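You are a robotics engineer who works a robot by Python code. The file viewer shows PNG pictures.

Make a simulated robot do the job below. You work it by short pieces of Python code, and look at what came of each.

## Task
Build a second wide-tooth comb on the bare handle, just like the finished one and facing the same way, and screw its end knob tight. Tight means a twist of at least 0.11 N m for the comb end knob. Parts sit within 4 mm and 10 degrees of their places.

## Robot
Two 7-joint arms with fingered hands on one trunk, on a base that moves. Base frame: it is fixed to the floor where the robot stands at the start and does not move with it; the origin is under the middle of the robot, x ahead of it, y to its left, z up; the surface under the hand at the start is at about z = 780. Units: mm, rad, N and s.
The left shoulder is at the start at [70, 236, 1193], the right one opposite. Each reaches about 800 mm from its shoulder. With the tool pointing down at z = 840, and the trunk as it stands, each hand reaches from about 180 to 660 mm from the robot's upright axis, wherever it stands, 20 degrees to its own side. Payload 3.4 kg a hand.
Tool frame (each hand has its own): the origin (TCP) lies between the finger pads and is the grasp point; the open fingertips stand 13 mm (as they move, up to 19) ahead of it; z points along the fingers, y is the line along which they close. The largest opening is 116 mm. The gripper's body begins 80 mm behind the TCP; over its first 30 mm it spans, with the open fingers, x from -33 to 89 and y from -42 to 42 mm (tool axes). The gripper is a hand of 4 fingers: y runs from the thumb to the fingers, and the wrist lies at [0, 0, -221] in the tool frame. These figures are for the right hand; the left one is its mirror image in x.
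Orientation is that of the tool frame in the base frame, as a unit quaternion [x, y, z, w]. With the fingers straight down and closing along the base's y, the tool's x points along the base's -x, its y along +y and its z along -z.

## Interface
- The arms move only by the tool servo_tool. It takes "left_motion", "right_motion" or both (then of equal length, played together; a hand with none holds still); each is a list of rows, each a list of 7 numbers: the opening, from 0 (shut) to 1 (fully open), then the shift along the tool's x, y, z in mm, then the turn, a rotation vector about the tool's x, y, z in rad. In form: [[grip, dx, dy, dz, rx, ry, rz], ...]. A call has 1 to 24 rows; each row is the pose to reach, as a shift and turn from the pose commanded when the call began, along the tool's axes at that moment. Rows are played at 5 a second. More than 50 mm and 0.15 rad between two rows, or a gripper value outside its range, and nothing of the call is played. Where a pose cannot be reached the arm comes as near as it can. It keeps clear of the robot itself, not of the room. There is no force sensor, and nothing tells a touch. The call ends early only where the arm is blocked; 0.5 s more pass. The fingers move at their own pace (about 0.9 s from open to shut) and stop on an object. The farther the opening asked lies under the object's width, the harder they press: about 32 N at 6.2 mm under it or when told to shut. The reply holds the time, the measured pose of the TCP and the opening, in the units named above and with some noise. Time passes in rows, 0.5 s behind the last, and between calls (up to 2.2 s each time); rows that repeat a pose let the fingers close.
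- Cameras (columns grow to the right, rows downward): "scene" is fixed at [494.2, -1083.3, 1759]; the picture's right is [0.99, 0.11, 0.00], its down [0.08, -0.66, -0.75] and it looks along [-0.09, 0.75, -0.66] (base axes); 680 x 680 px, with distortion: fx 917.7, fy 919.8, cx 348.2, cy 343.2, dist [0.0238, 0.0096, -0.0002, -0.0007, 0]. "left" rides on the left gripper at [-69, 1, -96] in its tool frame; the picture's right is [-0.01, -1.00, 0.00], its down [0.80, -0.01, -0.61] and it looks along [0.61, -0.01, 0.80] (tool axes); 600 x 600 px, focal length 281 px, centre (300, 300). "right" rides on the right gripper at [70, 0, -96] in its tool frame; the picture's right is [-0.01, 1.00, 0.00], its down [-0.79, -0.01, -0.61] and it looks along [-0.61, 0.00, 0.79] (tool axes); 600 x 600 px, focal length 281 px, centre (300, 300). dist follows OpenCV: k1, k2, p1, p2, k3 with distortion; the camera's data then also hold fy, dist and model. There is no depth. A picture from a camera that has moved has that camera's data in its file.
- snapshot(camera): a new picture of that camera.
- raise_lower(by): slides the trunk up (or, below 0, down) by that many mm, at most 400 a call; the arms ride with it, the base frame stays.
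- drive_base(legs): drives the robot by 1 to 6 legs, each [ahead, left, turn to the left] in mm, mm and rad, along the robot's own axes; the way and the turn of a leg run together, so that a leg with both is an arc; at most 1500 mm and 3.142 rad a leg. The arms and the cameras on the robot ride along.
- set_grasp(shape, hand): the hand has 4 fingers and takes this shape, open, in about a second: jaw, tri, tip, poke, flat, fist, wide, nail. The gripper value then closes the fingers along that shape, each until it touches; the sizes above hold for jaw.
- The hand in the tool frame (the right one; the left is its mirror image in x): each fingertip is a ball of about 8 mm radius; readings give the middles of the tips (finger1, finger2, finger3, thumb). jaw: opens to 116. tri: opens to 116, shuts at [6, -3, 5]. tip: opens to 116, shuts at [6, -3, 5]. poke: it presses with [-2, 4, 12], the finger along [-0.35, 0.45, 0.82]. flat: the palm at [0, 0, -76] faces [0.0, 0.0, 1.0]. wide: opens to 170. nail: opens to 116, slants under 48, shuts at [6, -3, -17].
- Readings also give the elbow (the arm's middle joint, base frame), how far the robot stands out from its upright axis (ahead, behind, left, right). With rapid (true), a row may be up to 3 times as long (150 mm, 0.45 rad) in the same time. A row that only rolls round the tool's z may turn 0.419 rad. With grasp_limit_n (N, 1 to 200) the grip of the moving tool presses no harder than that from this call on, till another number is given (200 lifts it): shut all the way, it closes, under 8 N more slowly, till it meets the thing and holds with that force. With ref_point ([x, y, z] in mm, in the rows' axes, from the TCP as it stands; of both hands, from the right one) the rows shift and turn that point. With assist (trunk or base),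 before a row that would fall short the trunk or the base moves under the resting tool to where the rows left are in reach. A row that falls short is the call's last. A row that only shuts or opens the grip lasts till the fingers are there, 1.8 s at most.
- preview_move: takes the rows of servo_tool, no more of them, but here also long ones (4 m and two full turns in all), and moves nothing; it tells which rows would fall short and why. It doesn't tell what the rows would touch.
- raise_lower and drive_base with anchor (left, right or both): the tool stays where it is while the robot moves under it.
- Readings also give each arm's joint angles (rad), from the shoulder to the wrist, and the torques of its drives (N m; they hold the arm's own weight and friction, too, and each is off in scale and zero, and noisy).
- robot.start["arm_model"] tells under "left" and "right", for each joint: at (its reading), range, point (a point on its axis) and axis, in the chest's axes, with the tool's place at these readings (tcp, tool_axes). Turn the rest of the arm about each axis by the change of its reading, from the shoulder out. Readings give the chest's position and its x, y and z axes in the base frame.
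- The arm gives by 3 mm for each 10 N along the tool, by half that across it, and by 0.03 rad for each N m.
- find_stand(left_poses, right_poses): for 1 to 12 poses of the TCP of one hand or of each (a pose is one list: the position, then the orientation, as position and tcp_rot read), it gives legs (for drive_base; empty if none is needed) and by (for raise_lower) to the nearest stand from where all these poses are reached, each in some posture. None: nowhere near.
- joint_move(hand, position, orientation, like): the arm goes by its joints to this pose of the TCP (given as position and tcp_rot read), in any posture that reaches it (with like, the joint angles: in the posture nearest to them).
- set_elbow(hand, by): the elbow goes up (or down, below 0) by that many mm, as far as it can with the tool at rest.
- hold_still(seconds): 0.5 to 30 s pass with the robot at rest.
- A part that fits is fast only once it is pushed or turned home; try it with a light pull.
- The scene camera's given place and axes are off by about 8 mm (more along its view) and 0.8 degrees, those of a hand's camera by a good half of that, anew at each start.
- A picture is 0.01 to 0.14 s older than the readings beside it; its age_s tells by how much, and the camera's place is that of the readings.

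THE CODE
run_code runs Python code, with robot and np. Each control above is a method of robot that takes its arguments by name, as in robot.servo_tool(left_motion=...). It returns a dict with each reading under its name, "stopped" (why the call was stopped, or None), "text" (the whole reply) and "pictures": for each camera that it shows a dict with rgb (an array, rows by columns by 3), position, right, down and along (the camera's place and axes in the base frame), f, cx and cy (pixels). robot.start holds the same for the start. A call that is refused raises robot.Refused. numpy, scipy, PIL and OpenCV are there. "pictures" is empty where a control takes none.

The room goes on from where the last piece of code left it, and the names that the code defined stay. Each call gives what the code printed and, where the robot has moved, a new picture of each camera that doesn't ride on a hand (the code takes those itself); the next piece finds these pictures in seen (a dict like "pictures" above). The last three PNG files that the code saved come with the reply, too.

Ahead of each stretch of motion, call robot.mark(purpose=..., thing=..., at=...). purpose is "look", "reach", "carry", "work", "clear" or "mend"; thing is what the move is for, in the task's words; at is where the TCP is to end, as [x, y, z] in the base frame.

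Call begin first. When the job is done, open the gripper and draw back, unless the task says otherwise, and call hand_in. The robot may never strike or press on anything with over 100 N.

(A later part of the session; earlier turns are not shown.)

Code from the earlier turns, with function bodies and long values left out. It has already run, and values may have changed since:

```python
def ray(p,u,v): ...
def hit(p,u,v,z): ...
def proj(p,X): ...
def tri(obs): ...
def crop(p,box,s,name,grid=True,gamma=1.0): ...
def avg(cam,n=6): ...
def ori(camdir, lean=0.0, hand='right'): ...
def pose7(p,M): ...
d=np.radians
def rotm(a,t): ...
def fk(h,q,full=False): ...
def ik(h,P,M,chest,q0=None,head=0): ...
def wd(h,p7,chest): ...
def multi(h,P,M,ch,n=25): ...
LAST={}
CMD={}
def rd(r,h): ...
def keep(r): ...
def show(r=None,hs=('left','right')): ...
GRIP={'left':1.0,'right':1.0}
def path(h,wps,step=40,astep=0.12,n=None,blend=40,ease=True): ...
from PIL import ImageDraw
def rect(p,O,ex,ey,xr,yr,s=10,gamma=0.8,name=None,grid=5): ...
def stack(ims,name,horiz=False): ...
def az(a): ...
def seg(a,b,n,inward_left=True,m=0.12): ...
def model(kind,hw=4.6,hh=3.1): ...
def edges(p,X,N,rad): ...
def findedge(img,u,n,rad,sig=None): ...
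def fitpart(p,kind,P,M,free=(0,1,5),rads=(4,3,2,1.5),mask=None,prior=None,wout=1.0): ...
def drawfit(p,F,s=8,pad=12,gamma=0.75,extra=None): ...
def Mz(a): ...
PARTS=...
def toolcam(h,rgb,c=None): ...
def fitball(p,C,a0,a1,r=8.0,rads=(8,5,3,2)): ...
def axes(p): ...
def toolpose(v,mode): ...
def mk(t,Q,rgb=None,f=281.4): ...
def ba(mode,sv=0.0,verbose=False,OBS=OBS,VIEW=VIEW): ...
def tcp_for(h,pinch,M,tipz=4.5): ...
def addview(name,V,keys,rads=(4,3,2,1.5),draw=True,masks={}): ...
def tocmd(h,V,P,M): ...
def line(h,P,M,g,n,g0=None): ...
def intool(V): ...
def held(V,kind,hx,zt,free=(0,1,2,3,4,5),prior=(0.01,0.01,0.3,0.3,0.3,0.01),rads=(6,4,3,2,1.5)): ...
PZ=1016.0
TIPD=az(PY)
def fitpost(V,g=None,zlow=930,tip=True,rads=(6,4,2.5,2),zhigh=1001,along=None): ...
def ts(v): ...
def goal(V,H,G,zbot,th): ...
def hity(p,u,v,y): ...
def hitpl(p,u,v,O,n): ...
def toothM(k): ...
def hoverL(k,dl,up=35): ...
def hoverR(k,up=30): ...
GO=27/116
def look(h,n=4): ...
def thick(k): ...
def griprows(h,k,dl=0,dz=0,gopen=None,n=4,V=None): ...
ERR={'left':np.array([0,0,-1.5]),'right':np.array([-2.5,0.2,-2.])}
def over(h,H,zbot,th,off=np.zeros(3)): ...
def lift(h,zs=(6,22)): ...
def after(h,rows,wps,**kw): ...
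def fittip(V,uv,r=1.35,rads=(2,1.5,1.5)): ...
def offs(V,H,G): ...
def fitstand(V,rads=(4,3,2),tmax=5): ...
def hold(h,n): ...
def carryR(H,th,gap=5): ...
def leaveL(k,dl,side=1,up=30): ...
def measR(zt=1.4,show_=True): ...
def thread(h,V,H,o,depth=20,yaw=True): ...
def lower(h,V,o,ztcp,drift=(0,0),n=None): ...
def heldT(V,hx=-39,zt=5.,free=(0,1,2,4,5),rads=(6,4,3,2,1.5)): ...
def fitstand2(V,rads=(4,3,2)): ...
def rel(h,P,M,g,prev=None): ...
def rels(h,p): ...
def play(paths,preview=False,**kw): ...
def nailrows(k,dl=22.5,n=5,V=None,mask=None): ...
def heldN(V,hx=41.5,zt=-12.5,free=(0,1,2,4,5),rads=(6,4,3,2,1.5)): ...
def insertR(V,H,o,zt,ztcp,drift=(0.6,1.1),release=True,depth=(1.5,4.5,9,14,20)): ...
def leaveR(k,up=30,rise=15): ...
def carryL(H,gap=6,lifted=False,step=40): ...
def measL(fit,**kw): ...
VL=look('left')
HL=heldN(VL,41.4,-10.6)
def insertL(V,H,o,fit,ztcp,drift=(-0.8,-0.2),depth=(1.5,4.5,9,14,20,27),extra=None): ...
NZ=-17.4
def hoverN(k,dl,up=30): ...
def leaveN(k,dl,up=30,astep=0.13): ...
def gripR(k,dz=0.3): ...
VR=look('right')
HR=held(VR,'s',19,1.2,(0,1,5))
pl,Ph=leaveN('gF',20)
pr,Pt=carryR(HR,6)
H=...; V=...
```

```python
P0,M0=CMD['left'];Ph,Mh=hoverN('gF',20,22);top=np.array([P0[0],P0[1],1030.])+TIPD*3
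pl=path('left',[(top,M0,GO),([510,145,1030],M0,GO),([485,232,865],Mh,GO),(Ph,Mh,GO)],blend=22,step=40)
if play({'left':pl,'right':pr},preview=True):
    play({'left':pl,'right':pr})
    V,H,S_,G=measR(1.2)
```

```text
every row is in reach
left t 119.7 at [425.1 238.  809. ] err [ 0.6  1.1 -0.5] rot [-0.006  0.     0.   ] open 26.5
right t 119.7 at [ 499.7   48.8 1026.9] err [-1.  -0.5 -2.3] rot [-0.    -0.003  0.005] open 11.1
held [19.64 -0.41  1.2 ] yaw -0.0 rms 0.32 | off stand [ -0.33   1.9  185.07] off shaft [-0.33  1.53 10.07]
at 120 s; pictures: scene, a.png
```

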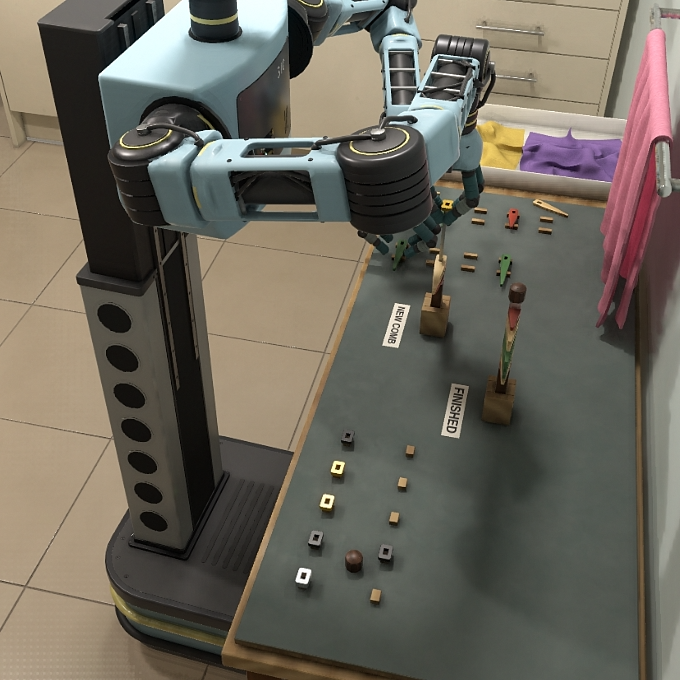

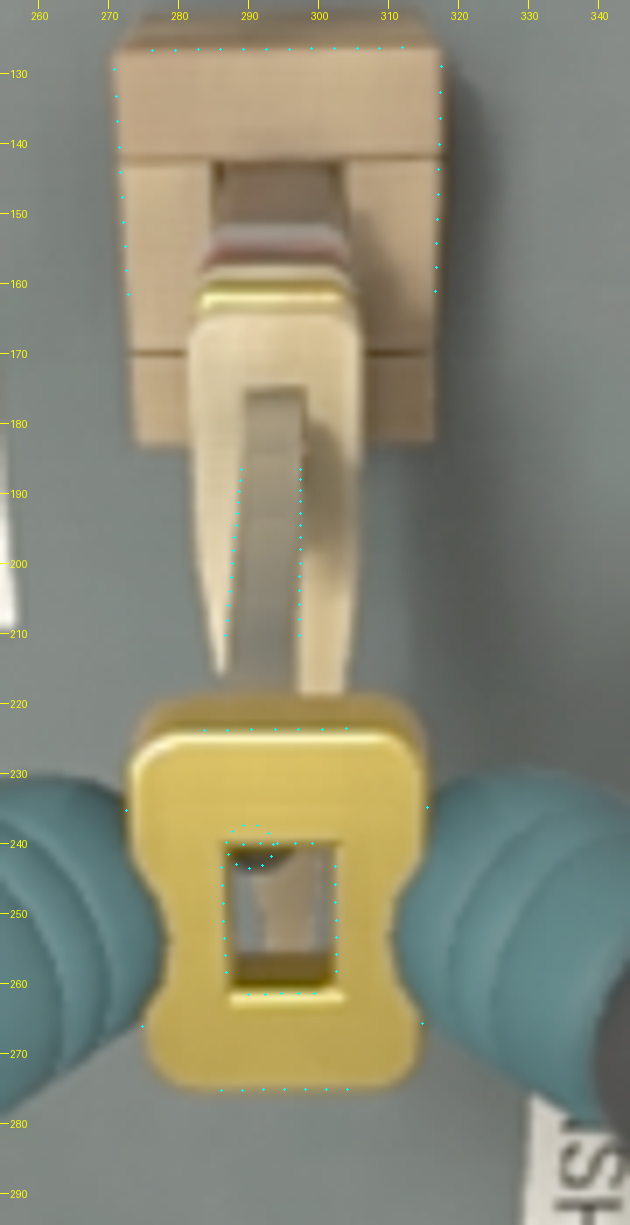

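```python
def gripN(k,dl=20):
    V=look('left',6);kind,P,yaw=PARTS[k]
    msk=lambda m:m[:,0]<28
    F=fitpart(V,kind,P,Mz(d(yaw)),rads=(7,5,3,2),mask=msk);F=fitpart(V,kind,F['P'],F['M'],rads=(2,1.5));Fz=fitpart(V,kind,F['P'],F['M'],free=(0,1,2,5),rads=(2,1.5))
    print(k,'seen',(F['P']-P).round(1),'z by size %.1f yaw %.1f rms %.2f'%(Fz['P'][2],F['yaw'],F['rms']))
    drawfit(V,F,5).save('b.png')
    a=d(F['yaw']);M=ori(a+np.pi,0,'left');Pt=F['P']+az(a)*(dl+19);Pt[2]=P[2]-3+0.8+NZ
    assert F['rms']<0.8 and abs(F['yaw']+95.5)<3
    Pc,Mc=tocmd('left',V,Pt,M)
    return line('left',Pc,Mc,GO,4)+[(Pc,Mc,GO),(Pc,Mc,0.0)]
def insertR(V,H,o,zt,ztcp,drift=(0.4,0.9),release=True,depth=(1.5,4.5,9,14,20),other=None):
    play({'right':thread('right',V,H,(o[0]-0.4,o[1]+0.15),depth=list(depth))})
    V2=look('right');H2=held(V2,'s',H['P'][0],zt,(0,1,5),rads=(4,3,2,1.5));o2=offs(V2,H2,fitstand(V2));sh=np.linalg.norm(H2['uv']-H['uv'])
    print('shift px %.1f'%sh,'rms %.2f'%H2['rms'],'off',o2);im=crop(V2,(255,130,345,300),5,None,gamma=.65)
    if sh>2.0: im.save('a.png');print('SHIFTED');return False
    f=min(1,(V2['tool'][0][2]-ztcp)/60)
    rows=lower('right',V2,o2,ztcp,(drift[0]*f,drift[1]*f))
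    if release: rows+=[rows[-1],(rows[-1][0],rows[-1][1],GO)]
    pp={'right':rows}
    if other: pp['left']=other()
    play(pp,grasp_limit_n=12)
    V3=look('right');stack([im,crop(V3,(245,150,345,320),5,None,gamma=.65),crop(avg('scene'),(410,205,470,320),7,None,gamma=.7)],'a.png',True)
    return V3
def heldG(V,kind='g',hx=39,zt=-19.6,free=(0,1,2,4,5),rads=(6,4,3,2,1.5)):
    M=np.stack([[1,0,0],np.cross([0,0,-1],[1,0,0]),[0,0,-1]],1).astype(float);fx=hx-19
    msk=lambda m:~((m[:,4]==0)&((np.abs(m[:,0]-fx-1)<8)|((m[:,0]-fx-38>-8)&(m[:,0]-fx-38<14))))
    return fitpart(intool(V),kind,[-hx,0,zt],M,free=free,prior=[(0.01,0.01,0.3,0.3,0.3,0.01)[i] for i in free],rads=rads,mask=msk)
V3=insertR(V,H,(-0.3,1.65),1.2,946,other=lambda:gripN('gF'))
show(hs=['left']);VL=look('left');HL=heldG(VL);print(HL['P'],HL['M'][:,0],HL['rms']);drawfit(intool(VL),HL,5,pad=30).save('c.png')
```

```text
right t 121.2 at [ 497.5   49.8 1007.2] err [-1.4  1.  -2. ] rot [-0.002 -0.004  0.005] open 11.1
shift px 0.2 rms 0.50 off [  0.86  -0.66 165.61]
gF seen [-0.6  0.9  0. ] z by size 804.0 yaw -95.3 rms 0.55
right t 123.9 at [497.9  49.  945.9] err [-0.9 -1.1 -1.5] rot [-0.    -0.003  0.005] open 27.1
left t 123.9 at [425.5 236.4 786. ] err [0.5 0.3 0.3] rot [-0.003  0.002  0.002] open 8.1
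t 123.9 stopped None
  left [425.5, 236.4, 786.0] [-0.674, 0.738, 0.001, 0.002] open 8.1 tips [[-18.6, 13.2, -18.3], [18.6, 9.9, -17.9], [19.1, -8.8, -17.5], [-18.8, -11.4, -18.2]]
     q [1.019, 1.251, -1.817, 2.372, -2.29, 1.203, 1.344] tq [5.79, 3.07, 2.99, 3.72, -0.14, -0.1, -0.01] elbow [361.8, 505.6, 1135.4]
[-39.84    0.434 -20.694] [ 1.    -0.006  0.021] 0.4254714675473922
at 124 s; pictures: scene, b.png, a.png, c.png
```

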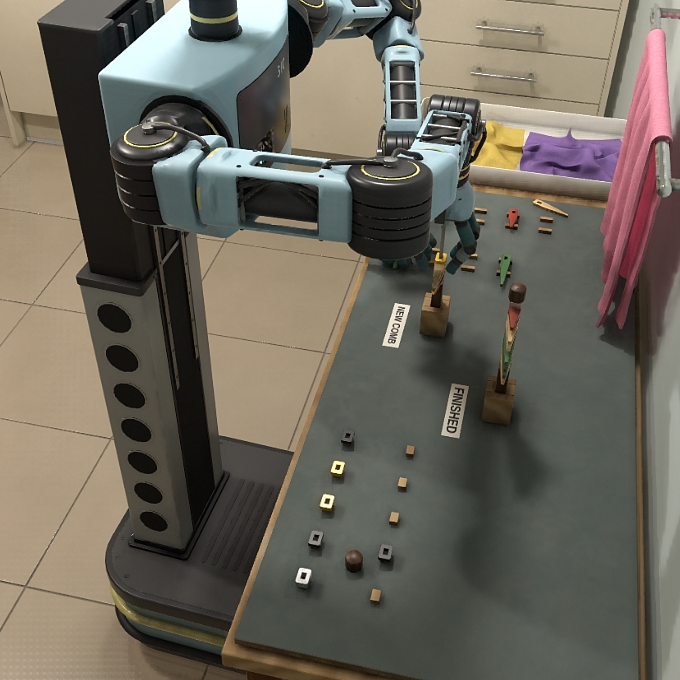

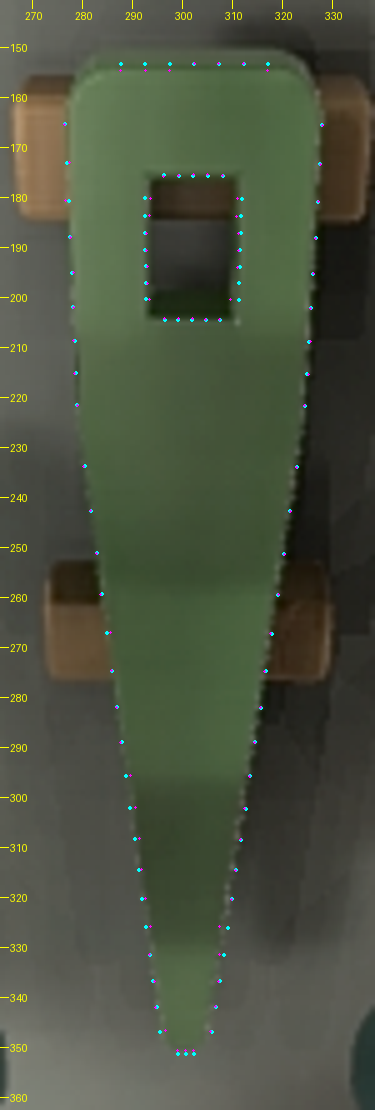

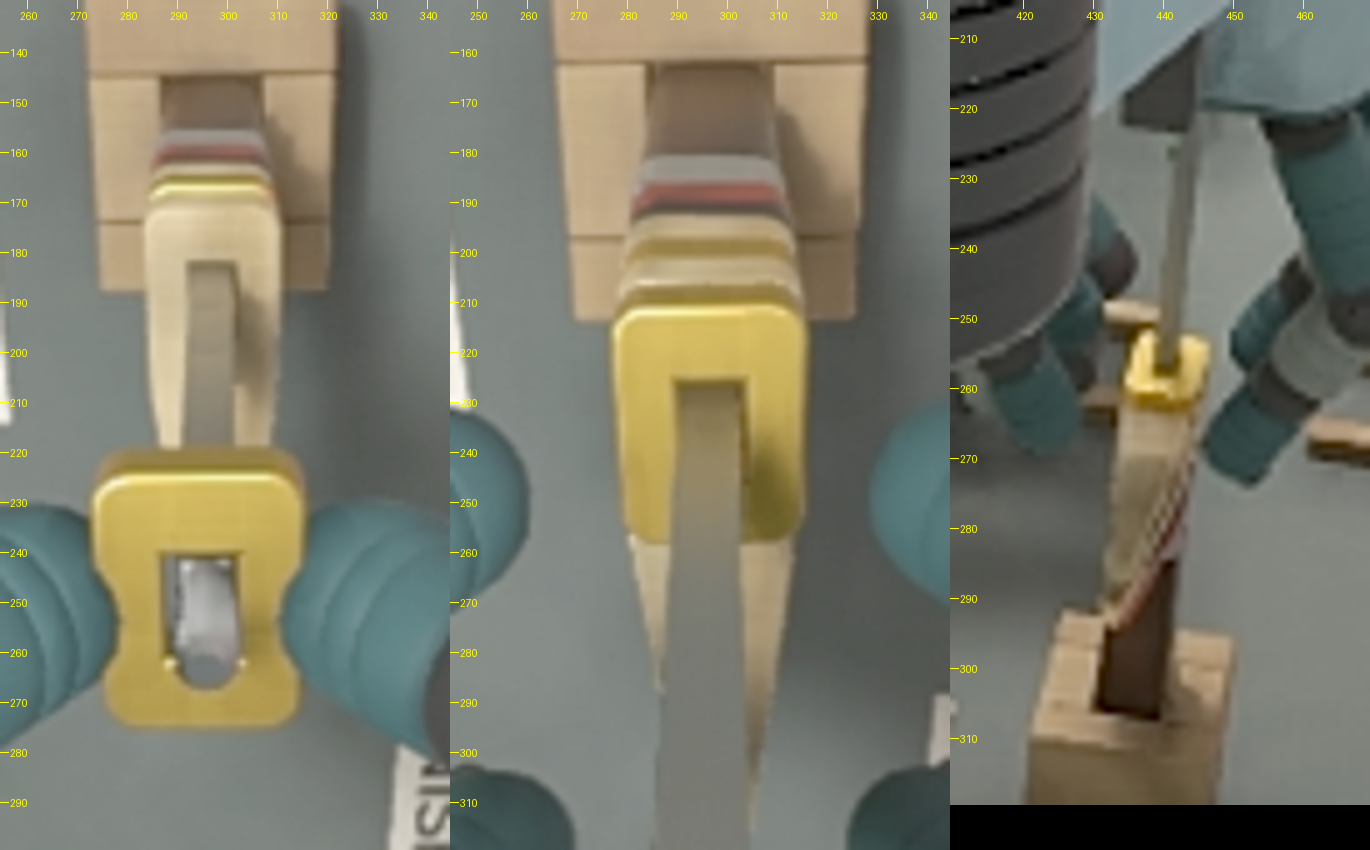

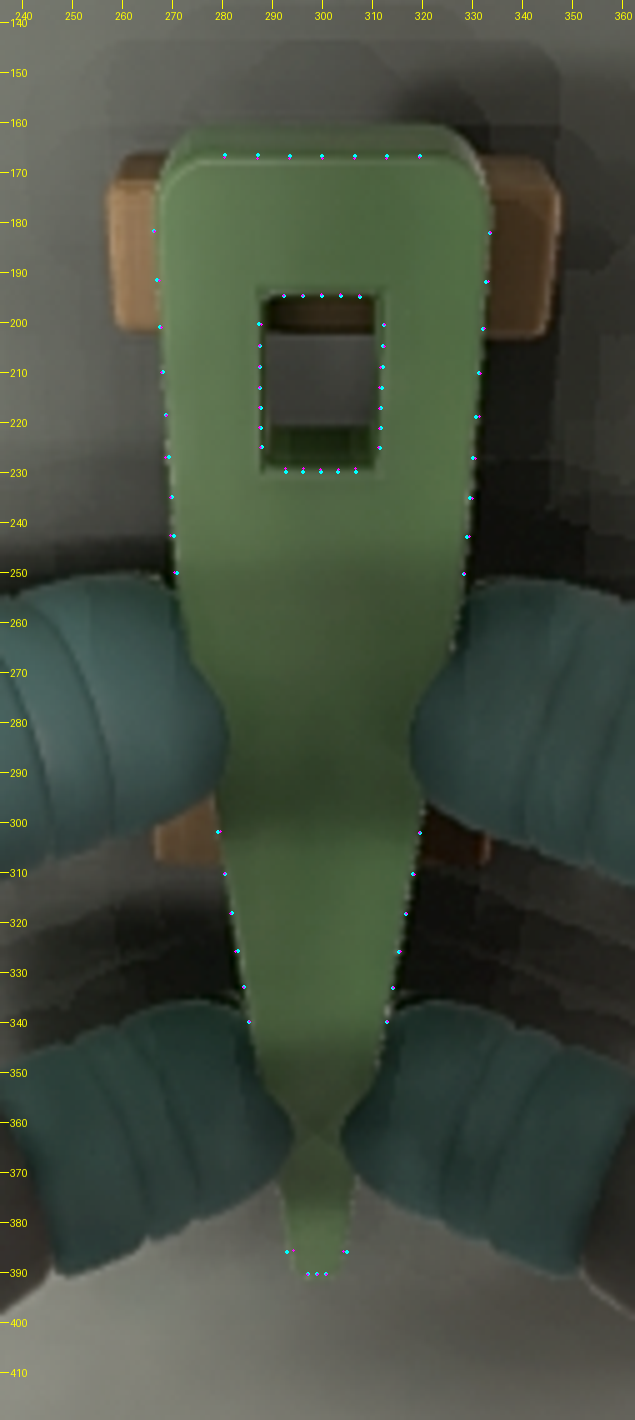

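```python
ERR['left']=np.array([0.6,1.2,-0.3])
HL['M']=np.stack([[1,-0.006,0],np.cross([0,0,-1],[1,-0.006,0]),[0,0,-1]],1);HL['P'][2]=-20.2
Pt,Mt=over('left',HL,PZ+5,6);P0,M0=CMD['left'];g=GRIP['left']
pl=after('left',lift('left',(6,18)),[([485,230,865],Mt,g),([505,150,Pt[2]+22],Mt,g),(Pt+[1,12,20],Mt,g),(Pt,Mt,g)],blend=30)
pr,Ph=leaveR('k4')
robot.mark(purpose='carry',thing='green tooth',at=[float(Pt[0]),float(Pt[1]),918.])
if play({'left':pl,'right':pr},preview=True):
    play({'left':pl,'right':pr})
    V,H,S_,G=measL(lambda V:heldG(V,'g',39.8,-20.2))
```

```text
every row is in reach
left t 128.6 at [ 493.6   29.3 1007.2] err [-1.8  1.2  0.1] rot [-0.001 -0.001  0.001] open 7.7
right t 128.6 at [ 466.4 -411.1  840.7] err [ 2.5 -2.4 -0. ] rot [ 0.001 -0.004  0.002] open 27.8
held [-40.21   0.52 -20.48] [ 1.    -0.011  0.028] rms 0.49 | off stand [ -0.35  -2.   186.76] off tip [-1.12 -1.66 11.76] r 1.47
at 129 s; pictures: scene, a.png
```

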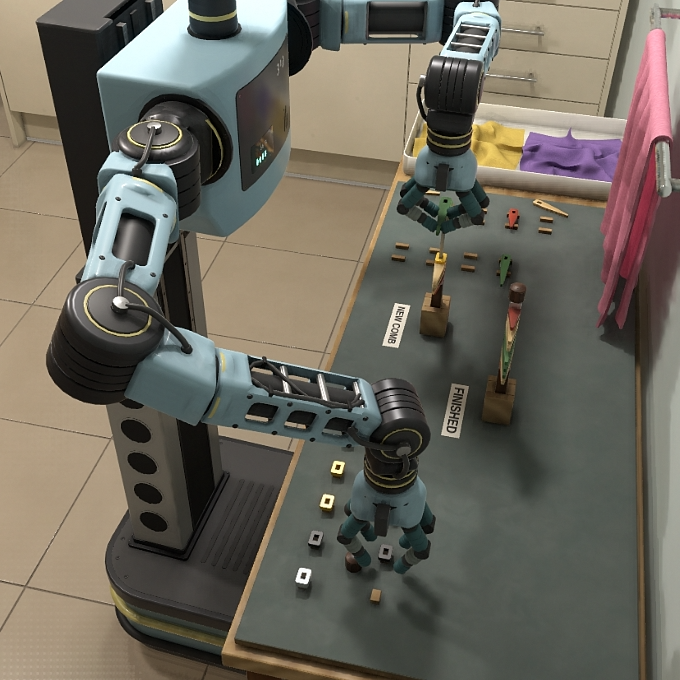

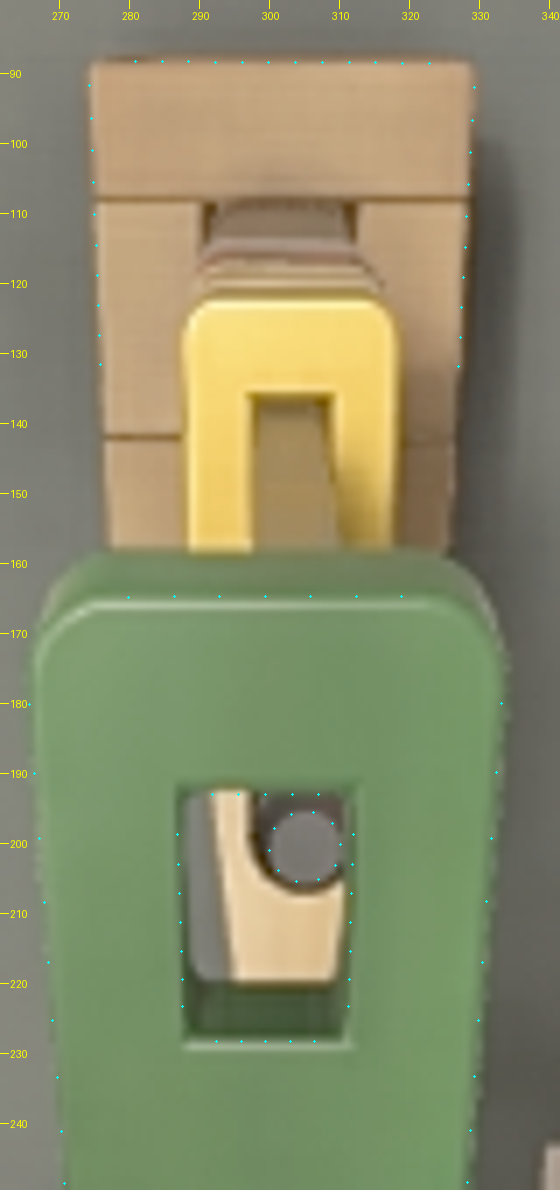

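```python
def gripR(k,dz=0.3,op=27):
    rr,Fr,VR=griprows('right',k,dz=dz);drawfit(VR,Fr,6,pad=30).save('b.png')
    assert Fr['rms']<0.9
    return [(p,m,op/116) for p,m,g in rr[:-1]]+rr[-1:]
def insertL(V,H,o,fit,ztcp,drift=(-0.5,-0.1),depth=(1.5,4.5,9,14,20,27),other=None):
    play({'left':thread('left',V,H,(o[0]+0.1,o[1]),depth=list(depth))})
    V2=look('left');H2=fit(V2);o2=offs(V2,H2,fitstand(V2));sh=np.linalg.norm(H2['uv']-H['uv'])
    print('shift px %.1f'%sh,'rms %.2f'%H2['rms'],H2['P'].round(1),'off',o2);im=crop(V2,(255,90,345,300),4,None,gamma=.65)
    if sh>4.0: im.save('a.png');print('SHIFTED');return False
    f=min(1,(V2['tool'][0][2]-ztcp)/70)
    rows=lower('left',V2,o2,ztcp,(drift[0]*f,drift[1]*f))
    rows+=[rows[-1],(rows[-1][0],rows[-1][1],GO)]
    if other:
        play({'left':rows,'right':other()},grasp_limit_n=12)
    else: play({'left':rows})
    V3=look('left');stack([im,crop(V3,(245,100,355,310),4,None,gamma=.65),crop(avg('scene'),(410,205,470,320),7,None,gamma=.7)],'a.png',True)
    return V3
VR=look('right');print('knob px',proj(VR,[427.8,-407.8,809]));crop(VR,(120,150,420,400),4,'c.png',gamma=.7)
V3=insertL(V,H,(-0.9,-1.7),lambda V:heldG(V,'g',40.2,-20.2,(0,1,5)),919,other=lambda:gripR('k4',op=21))
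VR=look('right');HR=held(VR,'s',19,1.3,(0,1,5));print(HR['P'],HR['rms'],LAST['right_fingertips']);crop(VR,(120,180,420,400),4,'b.png',gamma=.7);
```

```text
knob px [[219.875 259.474]]
left t 130.3 at [497.8  27.7 980.5] err [0.7 0.5 0.4] rot [0.    0.    0.001] open 7.7
shift px 0.5 rms 0.71 [-40.    0.6 -20.2] off [  1.15   0.86 159.53]
k4 seen [ 0.  -0.5  0. ] yaw -95.4 rms 0.55
left t 132.6 at [498.2  28.6 920.5] err [1.8 0.7 1.8] rot [-0.001 -0.001  0.001] open 27.8
right t 132.6 at [ 465.6 -407.4  808.2] err [ 4.  -0.1  0.7] rot [ 0.003 -0.009  0.011] open 12.4
[17.006  0.242  1.3  ] 0.5138746740732394 [[19.2, 13.6, 3.4], [-18.7, 6.1, 2.2], [-19.3, -6.5, 2.5], [18.8, -12.6, 3.8]]
at 133 s; pictures: scene, c.png, a.png, b.png
```

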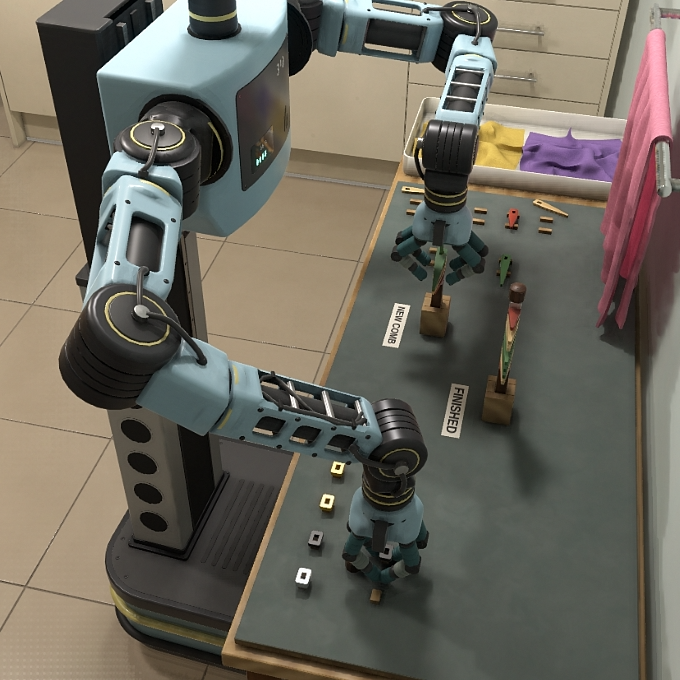

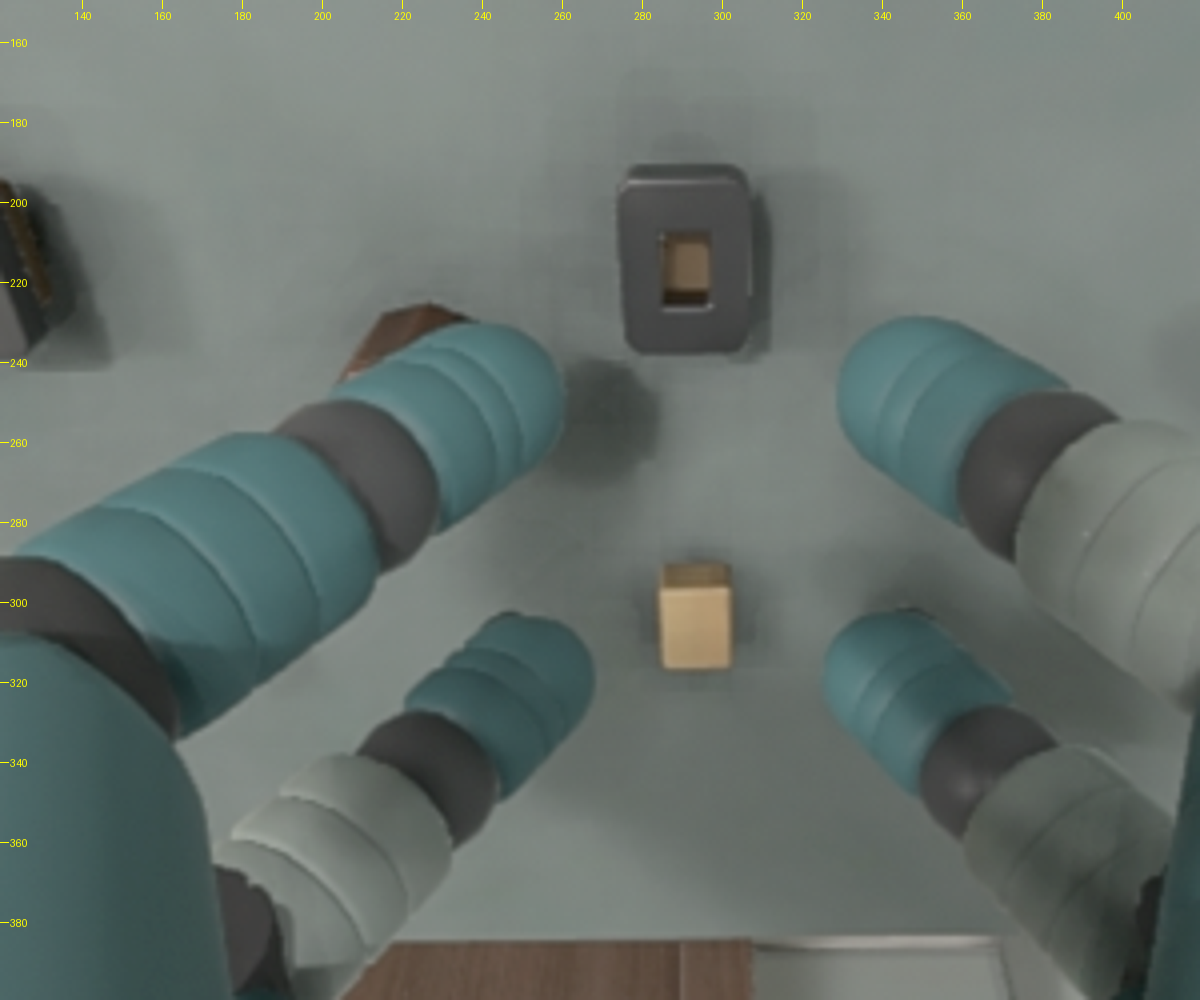

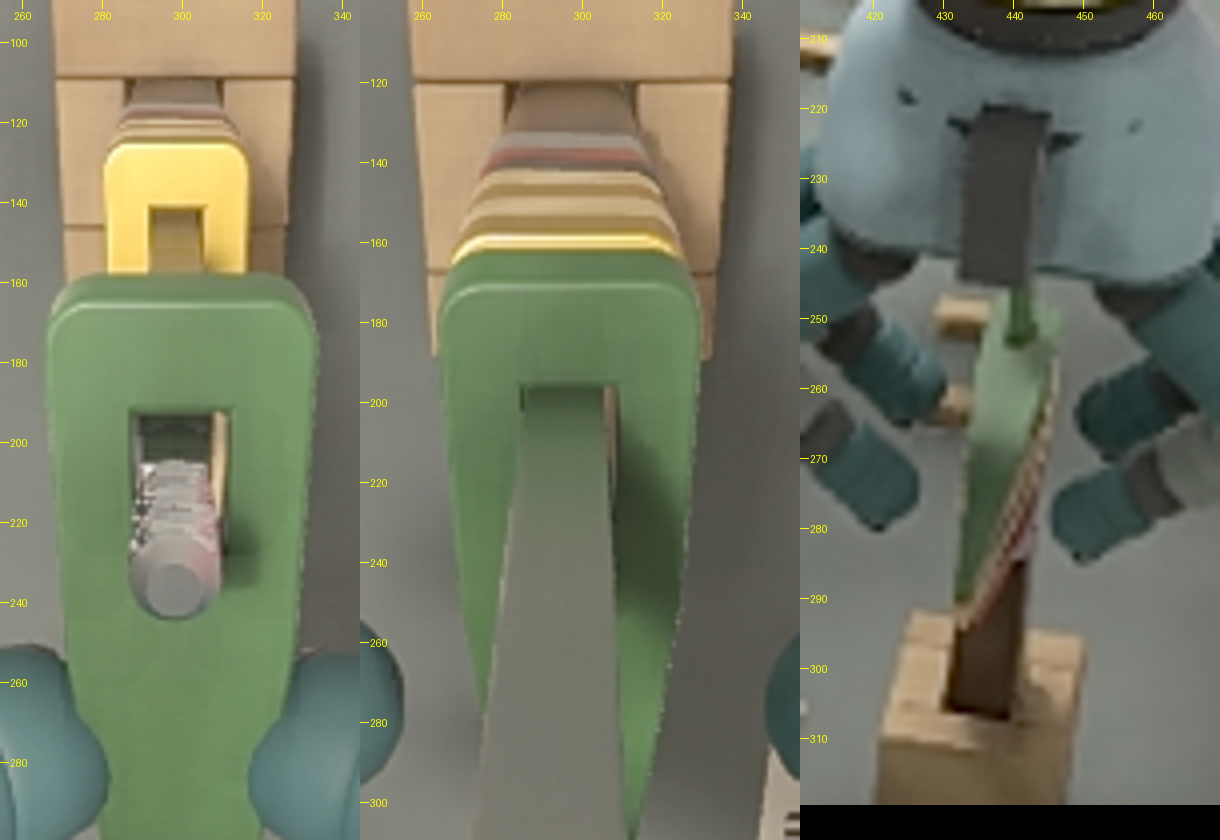

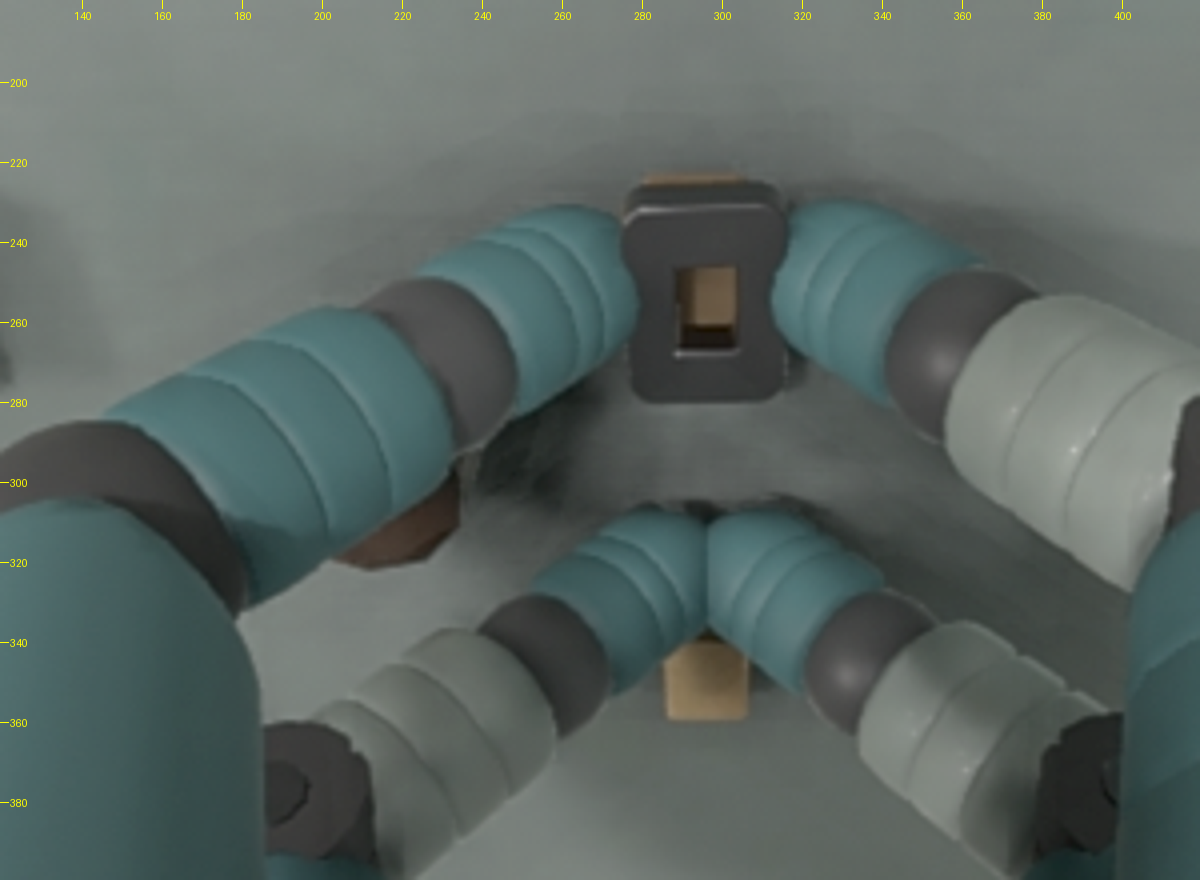

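```python
def ztop(V,nom):
    Hz=held(V,'s',18.5,nom,(0,1,2,5),rads=(5,3,2,1.5));return Hz['P'][2]
print('z by size',ztop(VR,1.3))
ERR['right']=np.array([-1.6,0.0,-1.5])
def stepA(kL,dl,H,th,up=30,zt=1.3,path_l=None):
    pl,Ph=(path_l,None) if path_l else leaveN(kL,dl,up);pr,Pt=carryR(H,th)
    robot.mark(purpose='carry',thing=NAME,at=[float(Pt[0]),float(Pt[1]),float(ZT)])
    if play({'left':pl,'right':pr},preview=True):
        play({'left':pl,'right':pr})
        o=measR(zt);print('z by size',ztop(o[0],zt));return o
NAME='black spacer';ZT=947.5
V,H,S_,G=stepA('gG',21,HR,5.5,zt=1.8)
```

```text
z by size -6.96157623561299
every row is in reach
left t 137.4 at [609.9 218.3 818.2] err [0.5 0.5 0.7] rot [-0.004 -0.001  0.   ] open 27.5
right t 137.4 at [ 496.4   51.9 1028.3] err [-2.6 -0.2 -1. ] rot [-0.002 -0.004  0.007] open 12.3
held [16.72 -0.29  1.8 ] yaw -0.004 rms 0.46 | off stand [ -0.72  -1.05 185.68] off shaft [-0.72 -1.12 10.68]
z by size -7.435836373374397
at 137 s; pictures: scene, a.png
```

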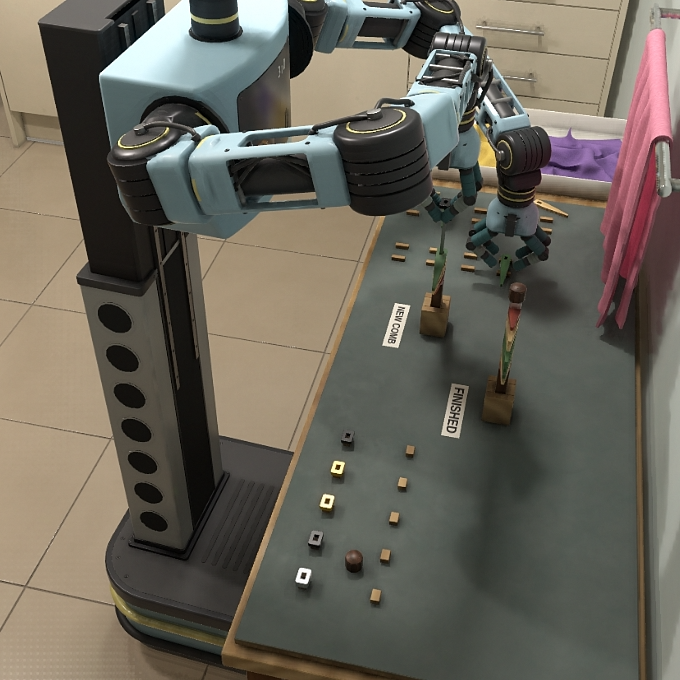

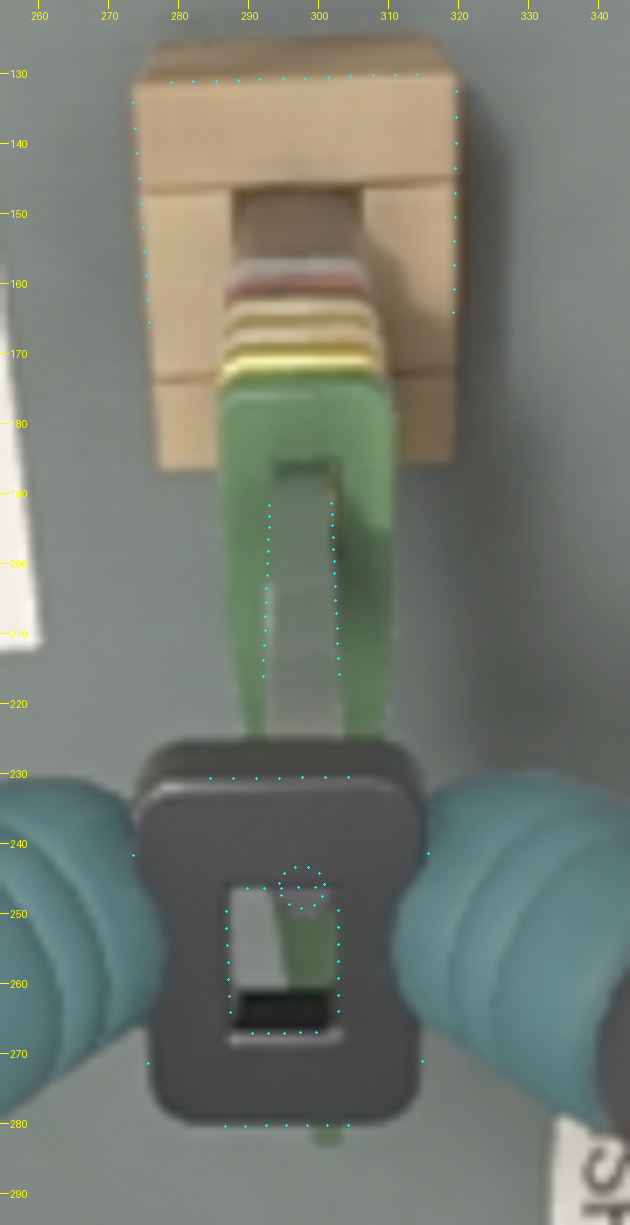

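```python
V3=insertR(V,H,(-0.3,-1.05),1.8,947.5,other=lambda:gripN('gG',21))
VL=look('left');HL=heldG(VL,'g',40);print(HL['P'],HL['M'][:,0],HL['rms'],LAST['left_fingertips']);drawfit(intool(VL),HL,4,pad=30).save('b.png')
```

```text
right t 138.9 at [ 498.7   51.6 1008.7] err [-1.4  0.3 -0.6] rot [-0.002 -0.004  0.006] open 12.3
shift px 0.1 rms 0.59 off [  0.51   0.48 166.38]
gG seen [-0.6  0.6  0. ] z by size 804.8 yaw -95.3 rms 0.42
right t 141.4 at [497.6  52.7 946.8] err [-1.2  0.3 -0.8] rot [-0.003 -0.006  0.006] open 28.3
left t 141.4 at [610.5 219.2 785.3] err [0.9 0.7 0.2] rot [-0.     0.002  0.001] open 7.9
[-39.354   0.833 -21.442] [ 1.    -0.017  0.006] 0.4740026591712519 [[-18.1, 13.3, -18.0], [18.8, 9.3, -17.4], [18.8, -9.1, -18.2], [-18.9, -11.3, -17.3]]
at 141 s; pictures: scene, a.png, b.png
```

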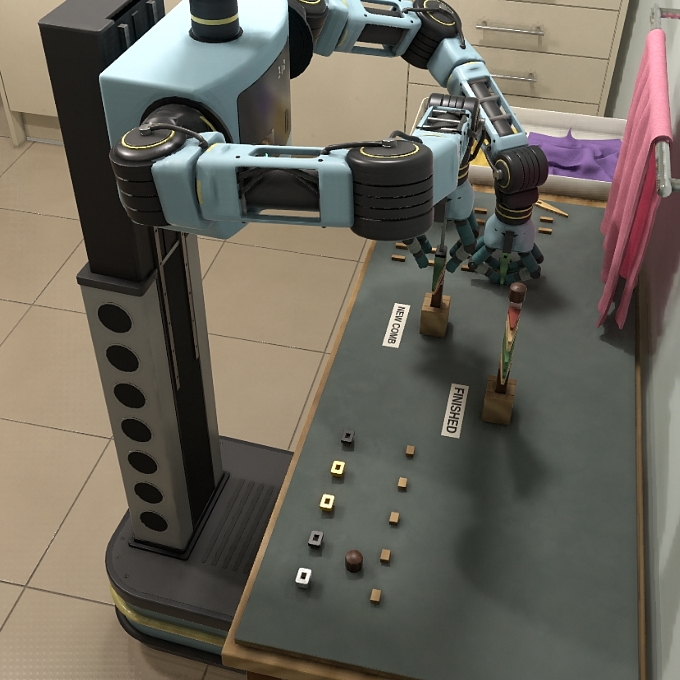

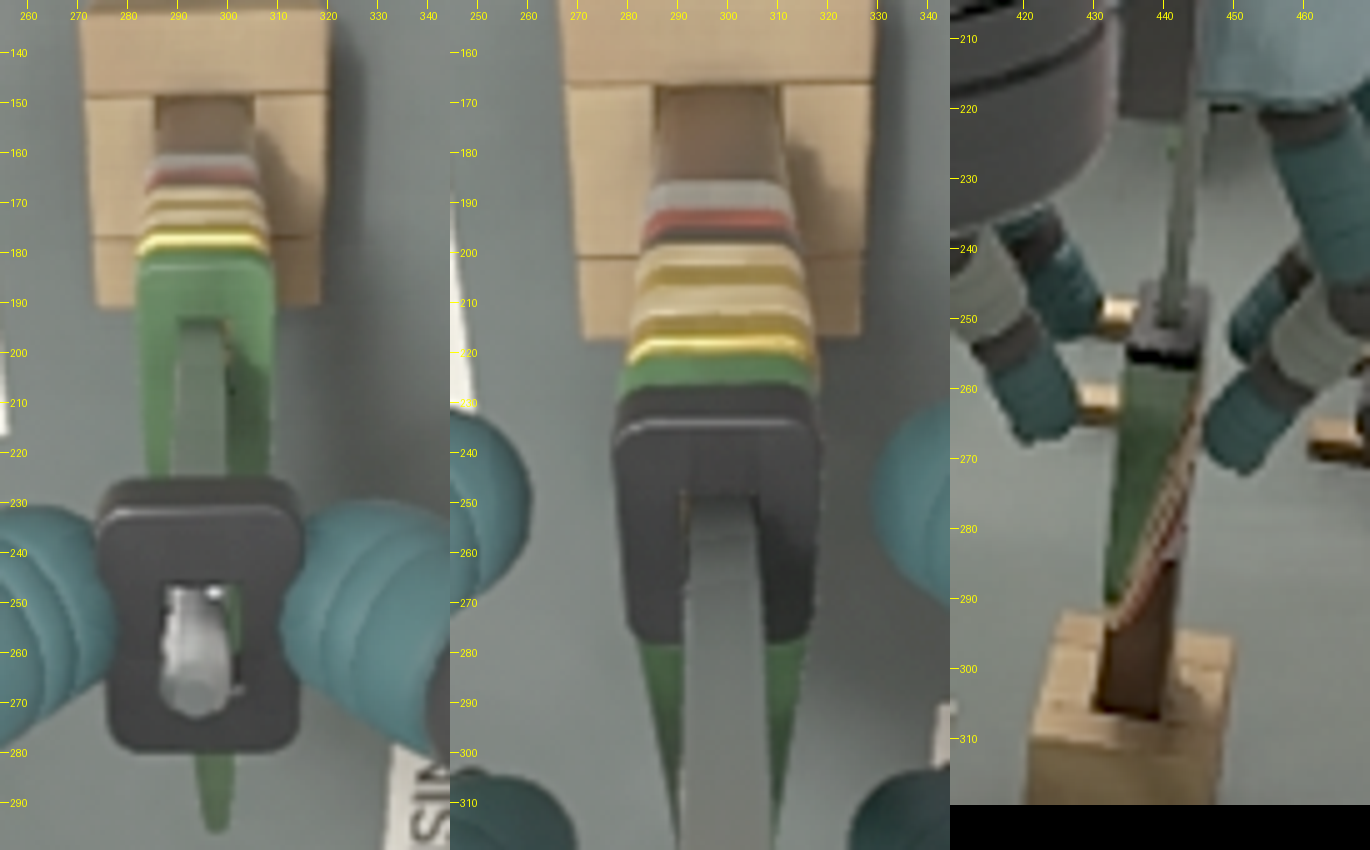

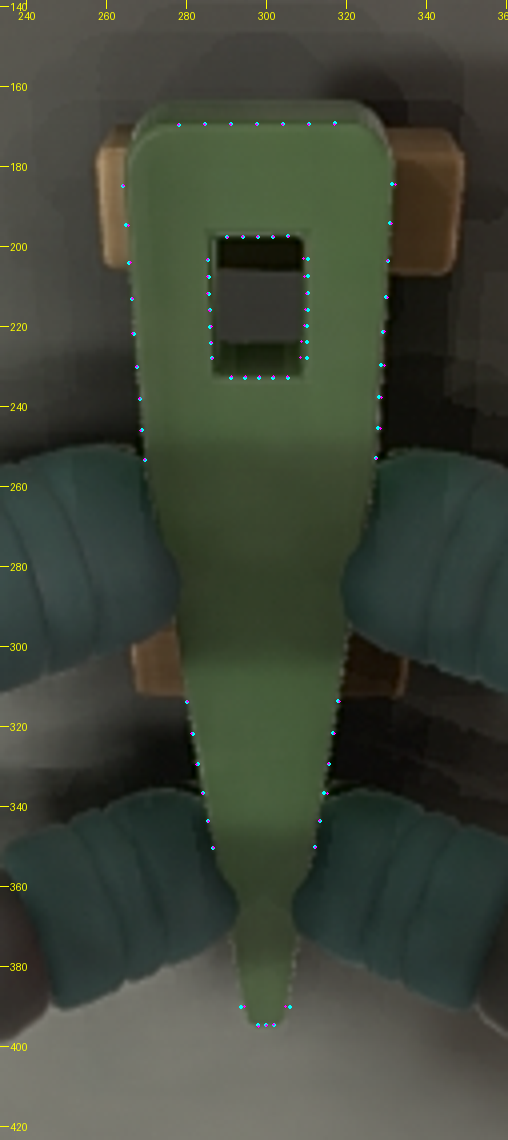

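```python
def level(H,z=None):
    v=H['M'][:,0]*[1,1,0];v/=np.linalg.norm(v);H=dict(H);H['M']=np.stack([v,np.cross([0,0,-1],v),[0,0,-1]],1);return H
def leaveR(k,up=30,rise=18):
    P0,M0=CMD['right'];Ph,Mh=hoverR(k,up);Ph=Ph-np.array([2.0,-1.,-0.5])
    w=[(P0+TIPD*75+[0,0,rise],M0,GO)]
    if Ph[0]<420: w+=[([max(Ph[0],448),0.55*Ph[1]+0.45*P0[1]-20,0.45*P0[2]+0.55*Ph[2]],Mh,GO),(Ph+[18,12,30],Mh,GO)]
    else: w+=[(Ph+[0,30,50],Mh,GO)]
    return path('right',w+[(Ph,Mh,GO)],step=34),Ph
def stepB(kR,H,fit,gap=5,pl=None,lifted=False):
    pr,Ph=leaveR(kR)
    if pl is None: pl,Pt=carryL(level(H),gap,lifted=lifted,step=36)
    Pt=pl[-1][0];robot.mark(purpose='carry',thing=NAME,at=[float(Pt[0]),float(Pt[1]),float(ZT)])
    if play({'left':pl,'right':pr},preview=True):
        play({'left':pl,'right':pr});return measL(fit)
NAME='green tooth';ZT=931.;ERR['left']=np.array([-0.3,1.2,0.])
V,H,S_,G=stepB('k2',HL,lambda V:heldG(V,'g',39.6,-21))
```

```text
every row is in reach
left t 146.1 at [ 496.5   29.1 1007. ] err [0.1 0.5 1.4] rot [-0.004  0.002 -0.005] open 7.8
right t 146.1 at [ 375.8 -401.5  839.4] err [ 2.9 -1.5 -0.5] rot [-0.    -0.006  0.002] open 28.0
held [-39.54   0.67 -20.91] [ 1.    -0.014 -0.002] rms 0.42 | off stand [  0.05   0.29 186.99] off tip [-0.4  -0.09 11.99] r 1.30
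at 146 s; pictures: scene, a.png
```

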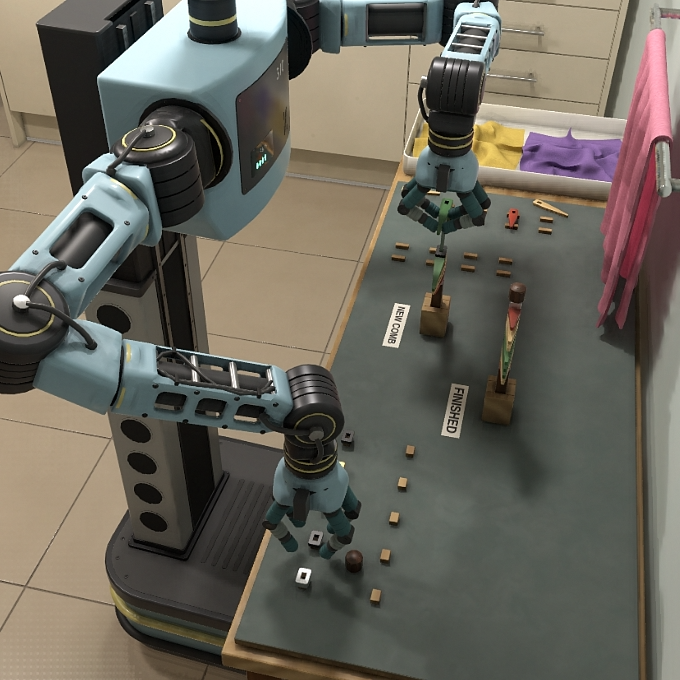

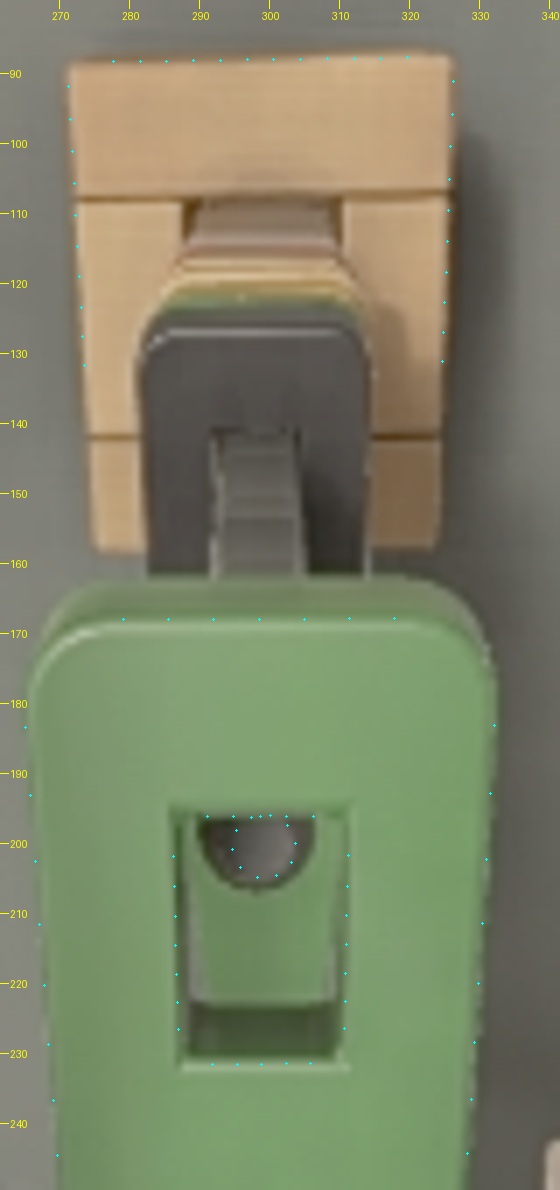

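```python
V3=insertL(V,H,(-0.1,0.1),lambda V:heldG(V,'g',39.6,-20.9,(0,1,5)),931,other=lambda:gripR('k2',op=23))
VR=look('right');HR=held(VR,'s',18,1.6,(0,1,5));print(HR['P'],HR['rms'],LAST['right_fingertips']);drawfit(intool(VR),HR,6,pad=40).save('b.png')
```

```text
left t 147.8 at [495.7  29.9 979.5] err [-0.6  1.3  0.9] rot [-0.001  0.001 -0.005] open 7.4
shift px 1.8 rms 0.52 [-39.7   0.2 -20.9] off [  0.35   0.37 159.28]
k2 seen [-0.5  0.2  0. ] yaw -96.2 rms 0.41
left t 150.8 at [496.1  29.5 930.3] err [0.1 0.9 0.2] rot [-0.004  0.002 -0.005] open 27.7
right t 150.8 at [ 374.8 -400.   806.2] err [ 3.4 -1.1 -1. ] rot [0.002 0.001 0.01 ] open 12.1
[17.756 -0.022  1.6  ] 0.6226511732576855 [[19.2, 14.7, 4.9], [-18.7, 6.4, 0.5], [-18.4, -5.2, 0.9], [18.9, -12.6, 4.9]]
at 155 s; pictures: scene, a.png, b.png
```

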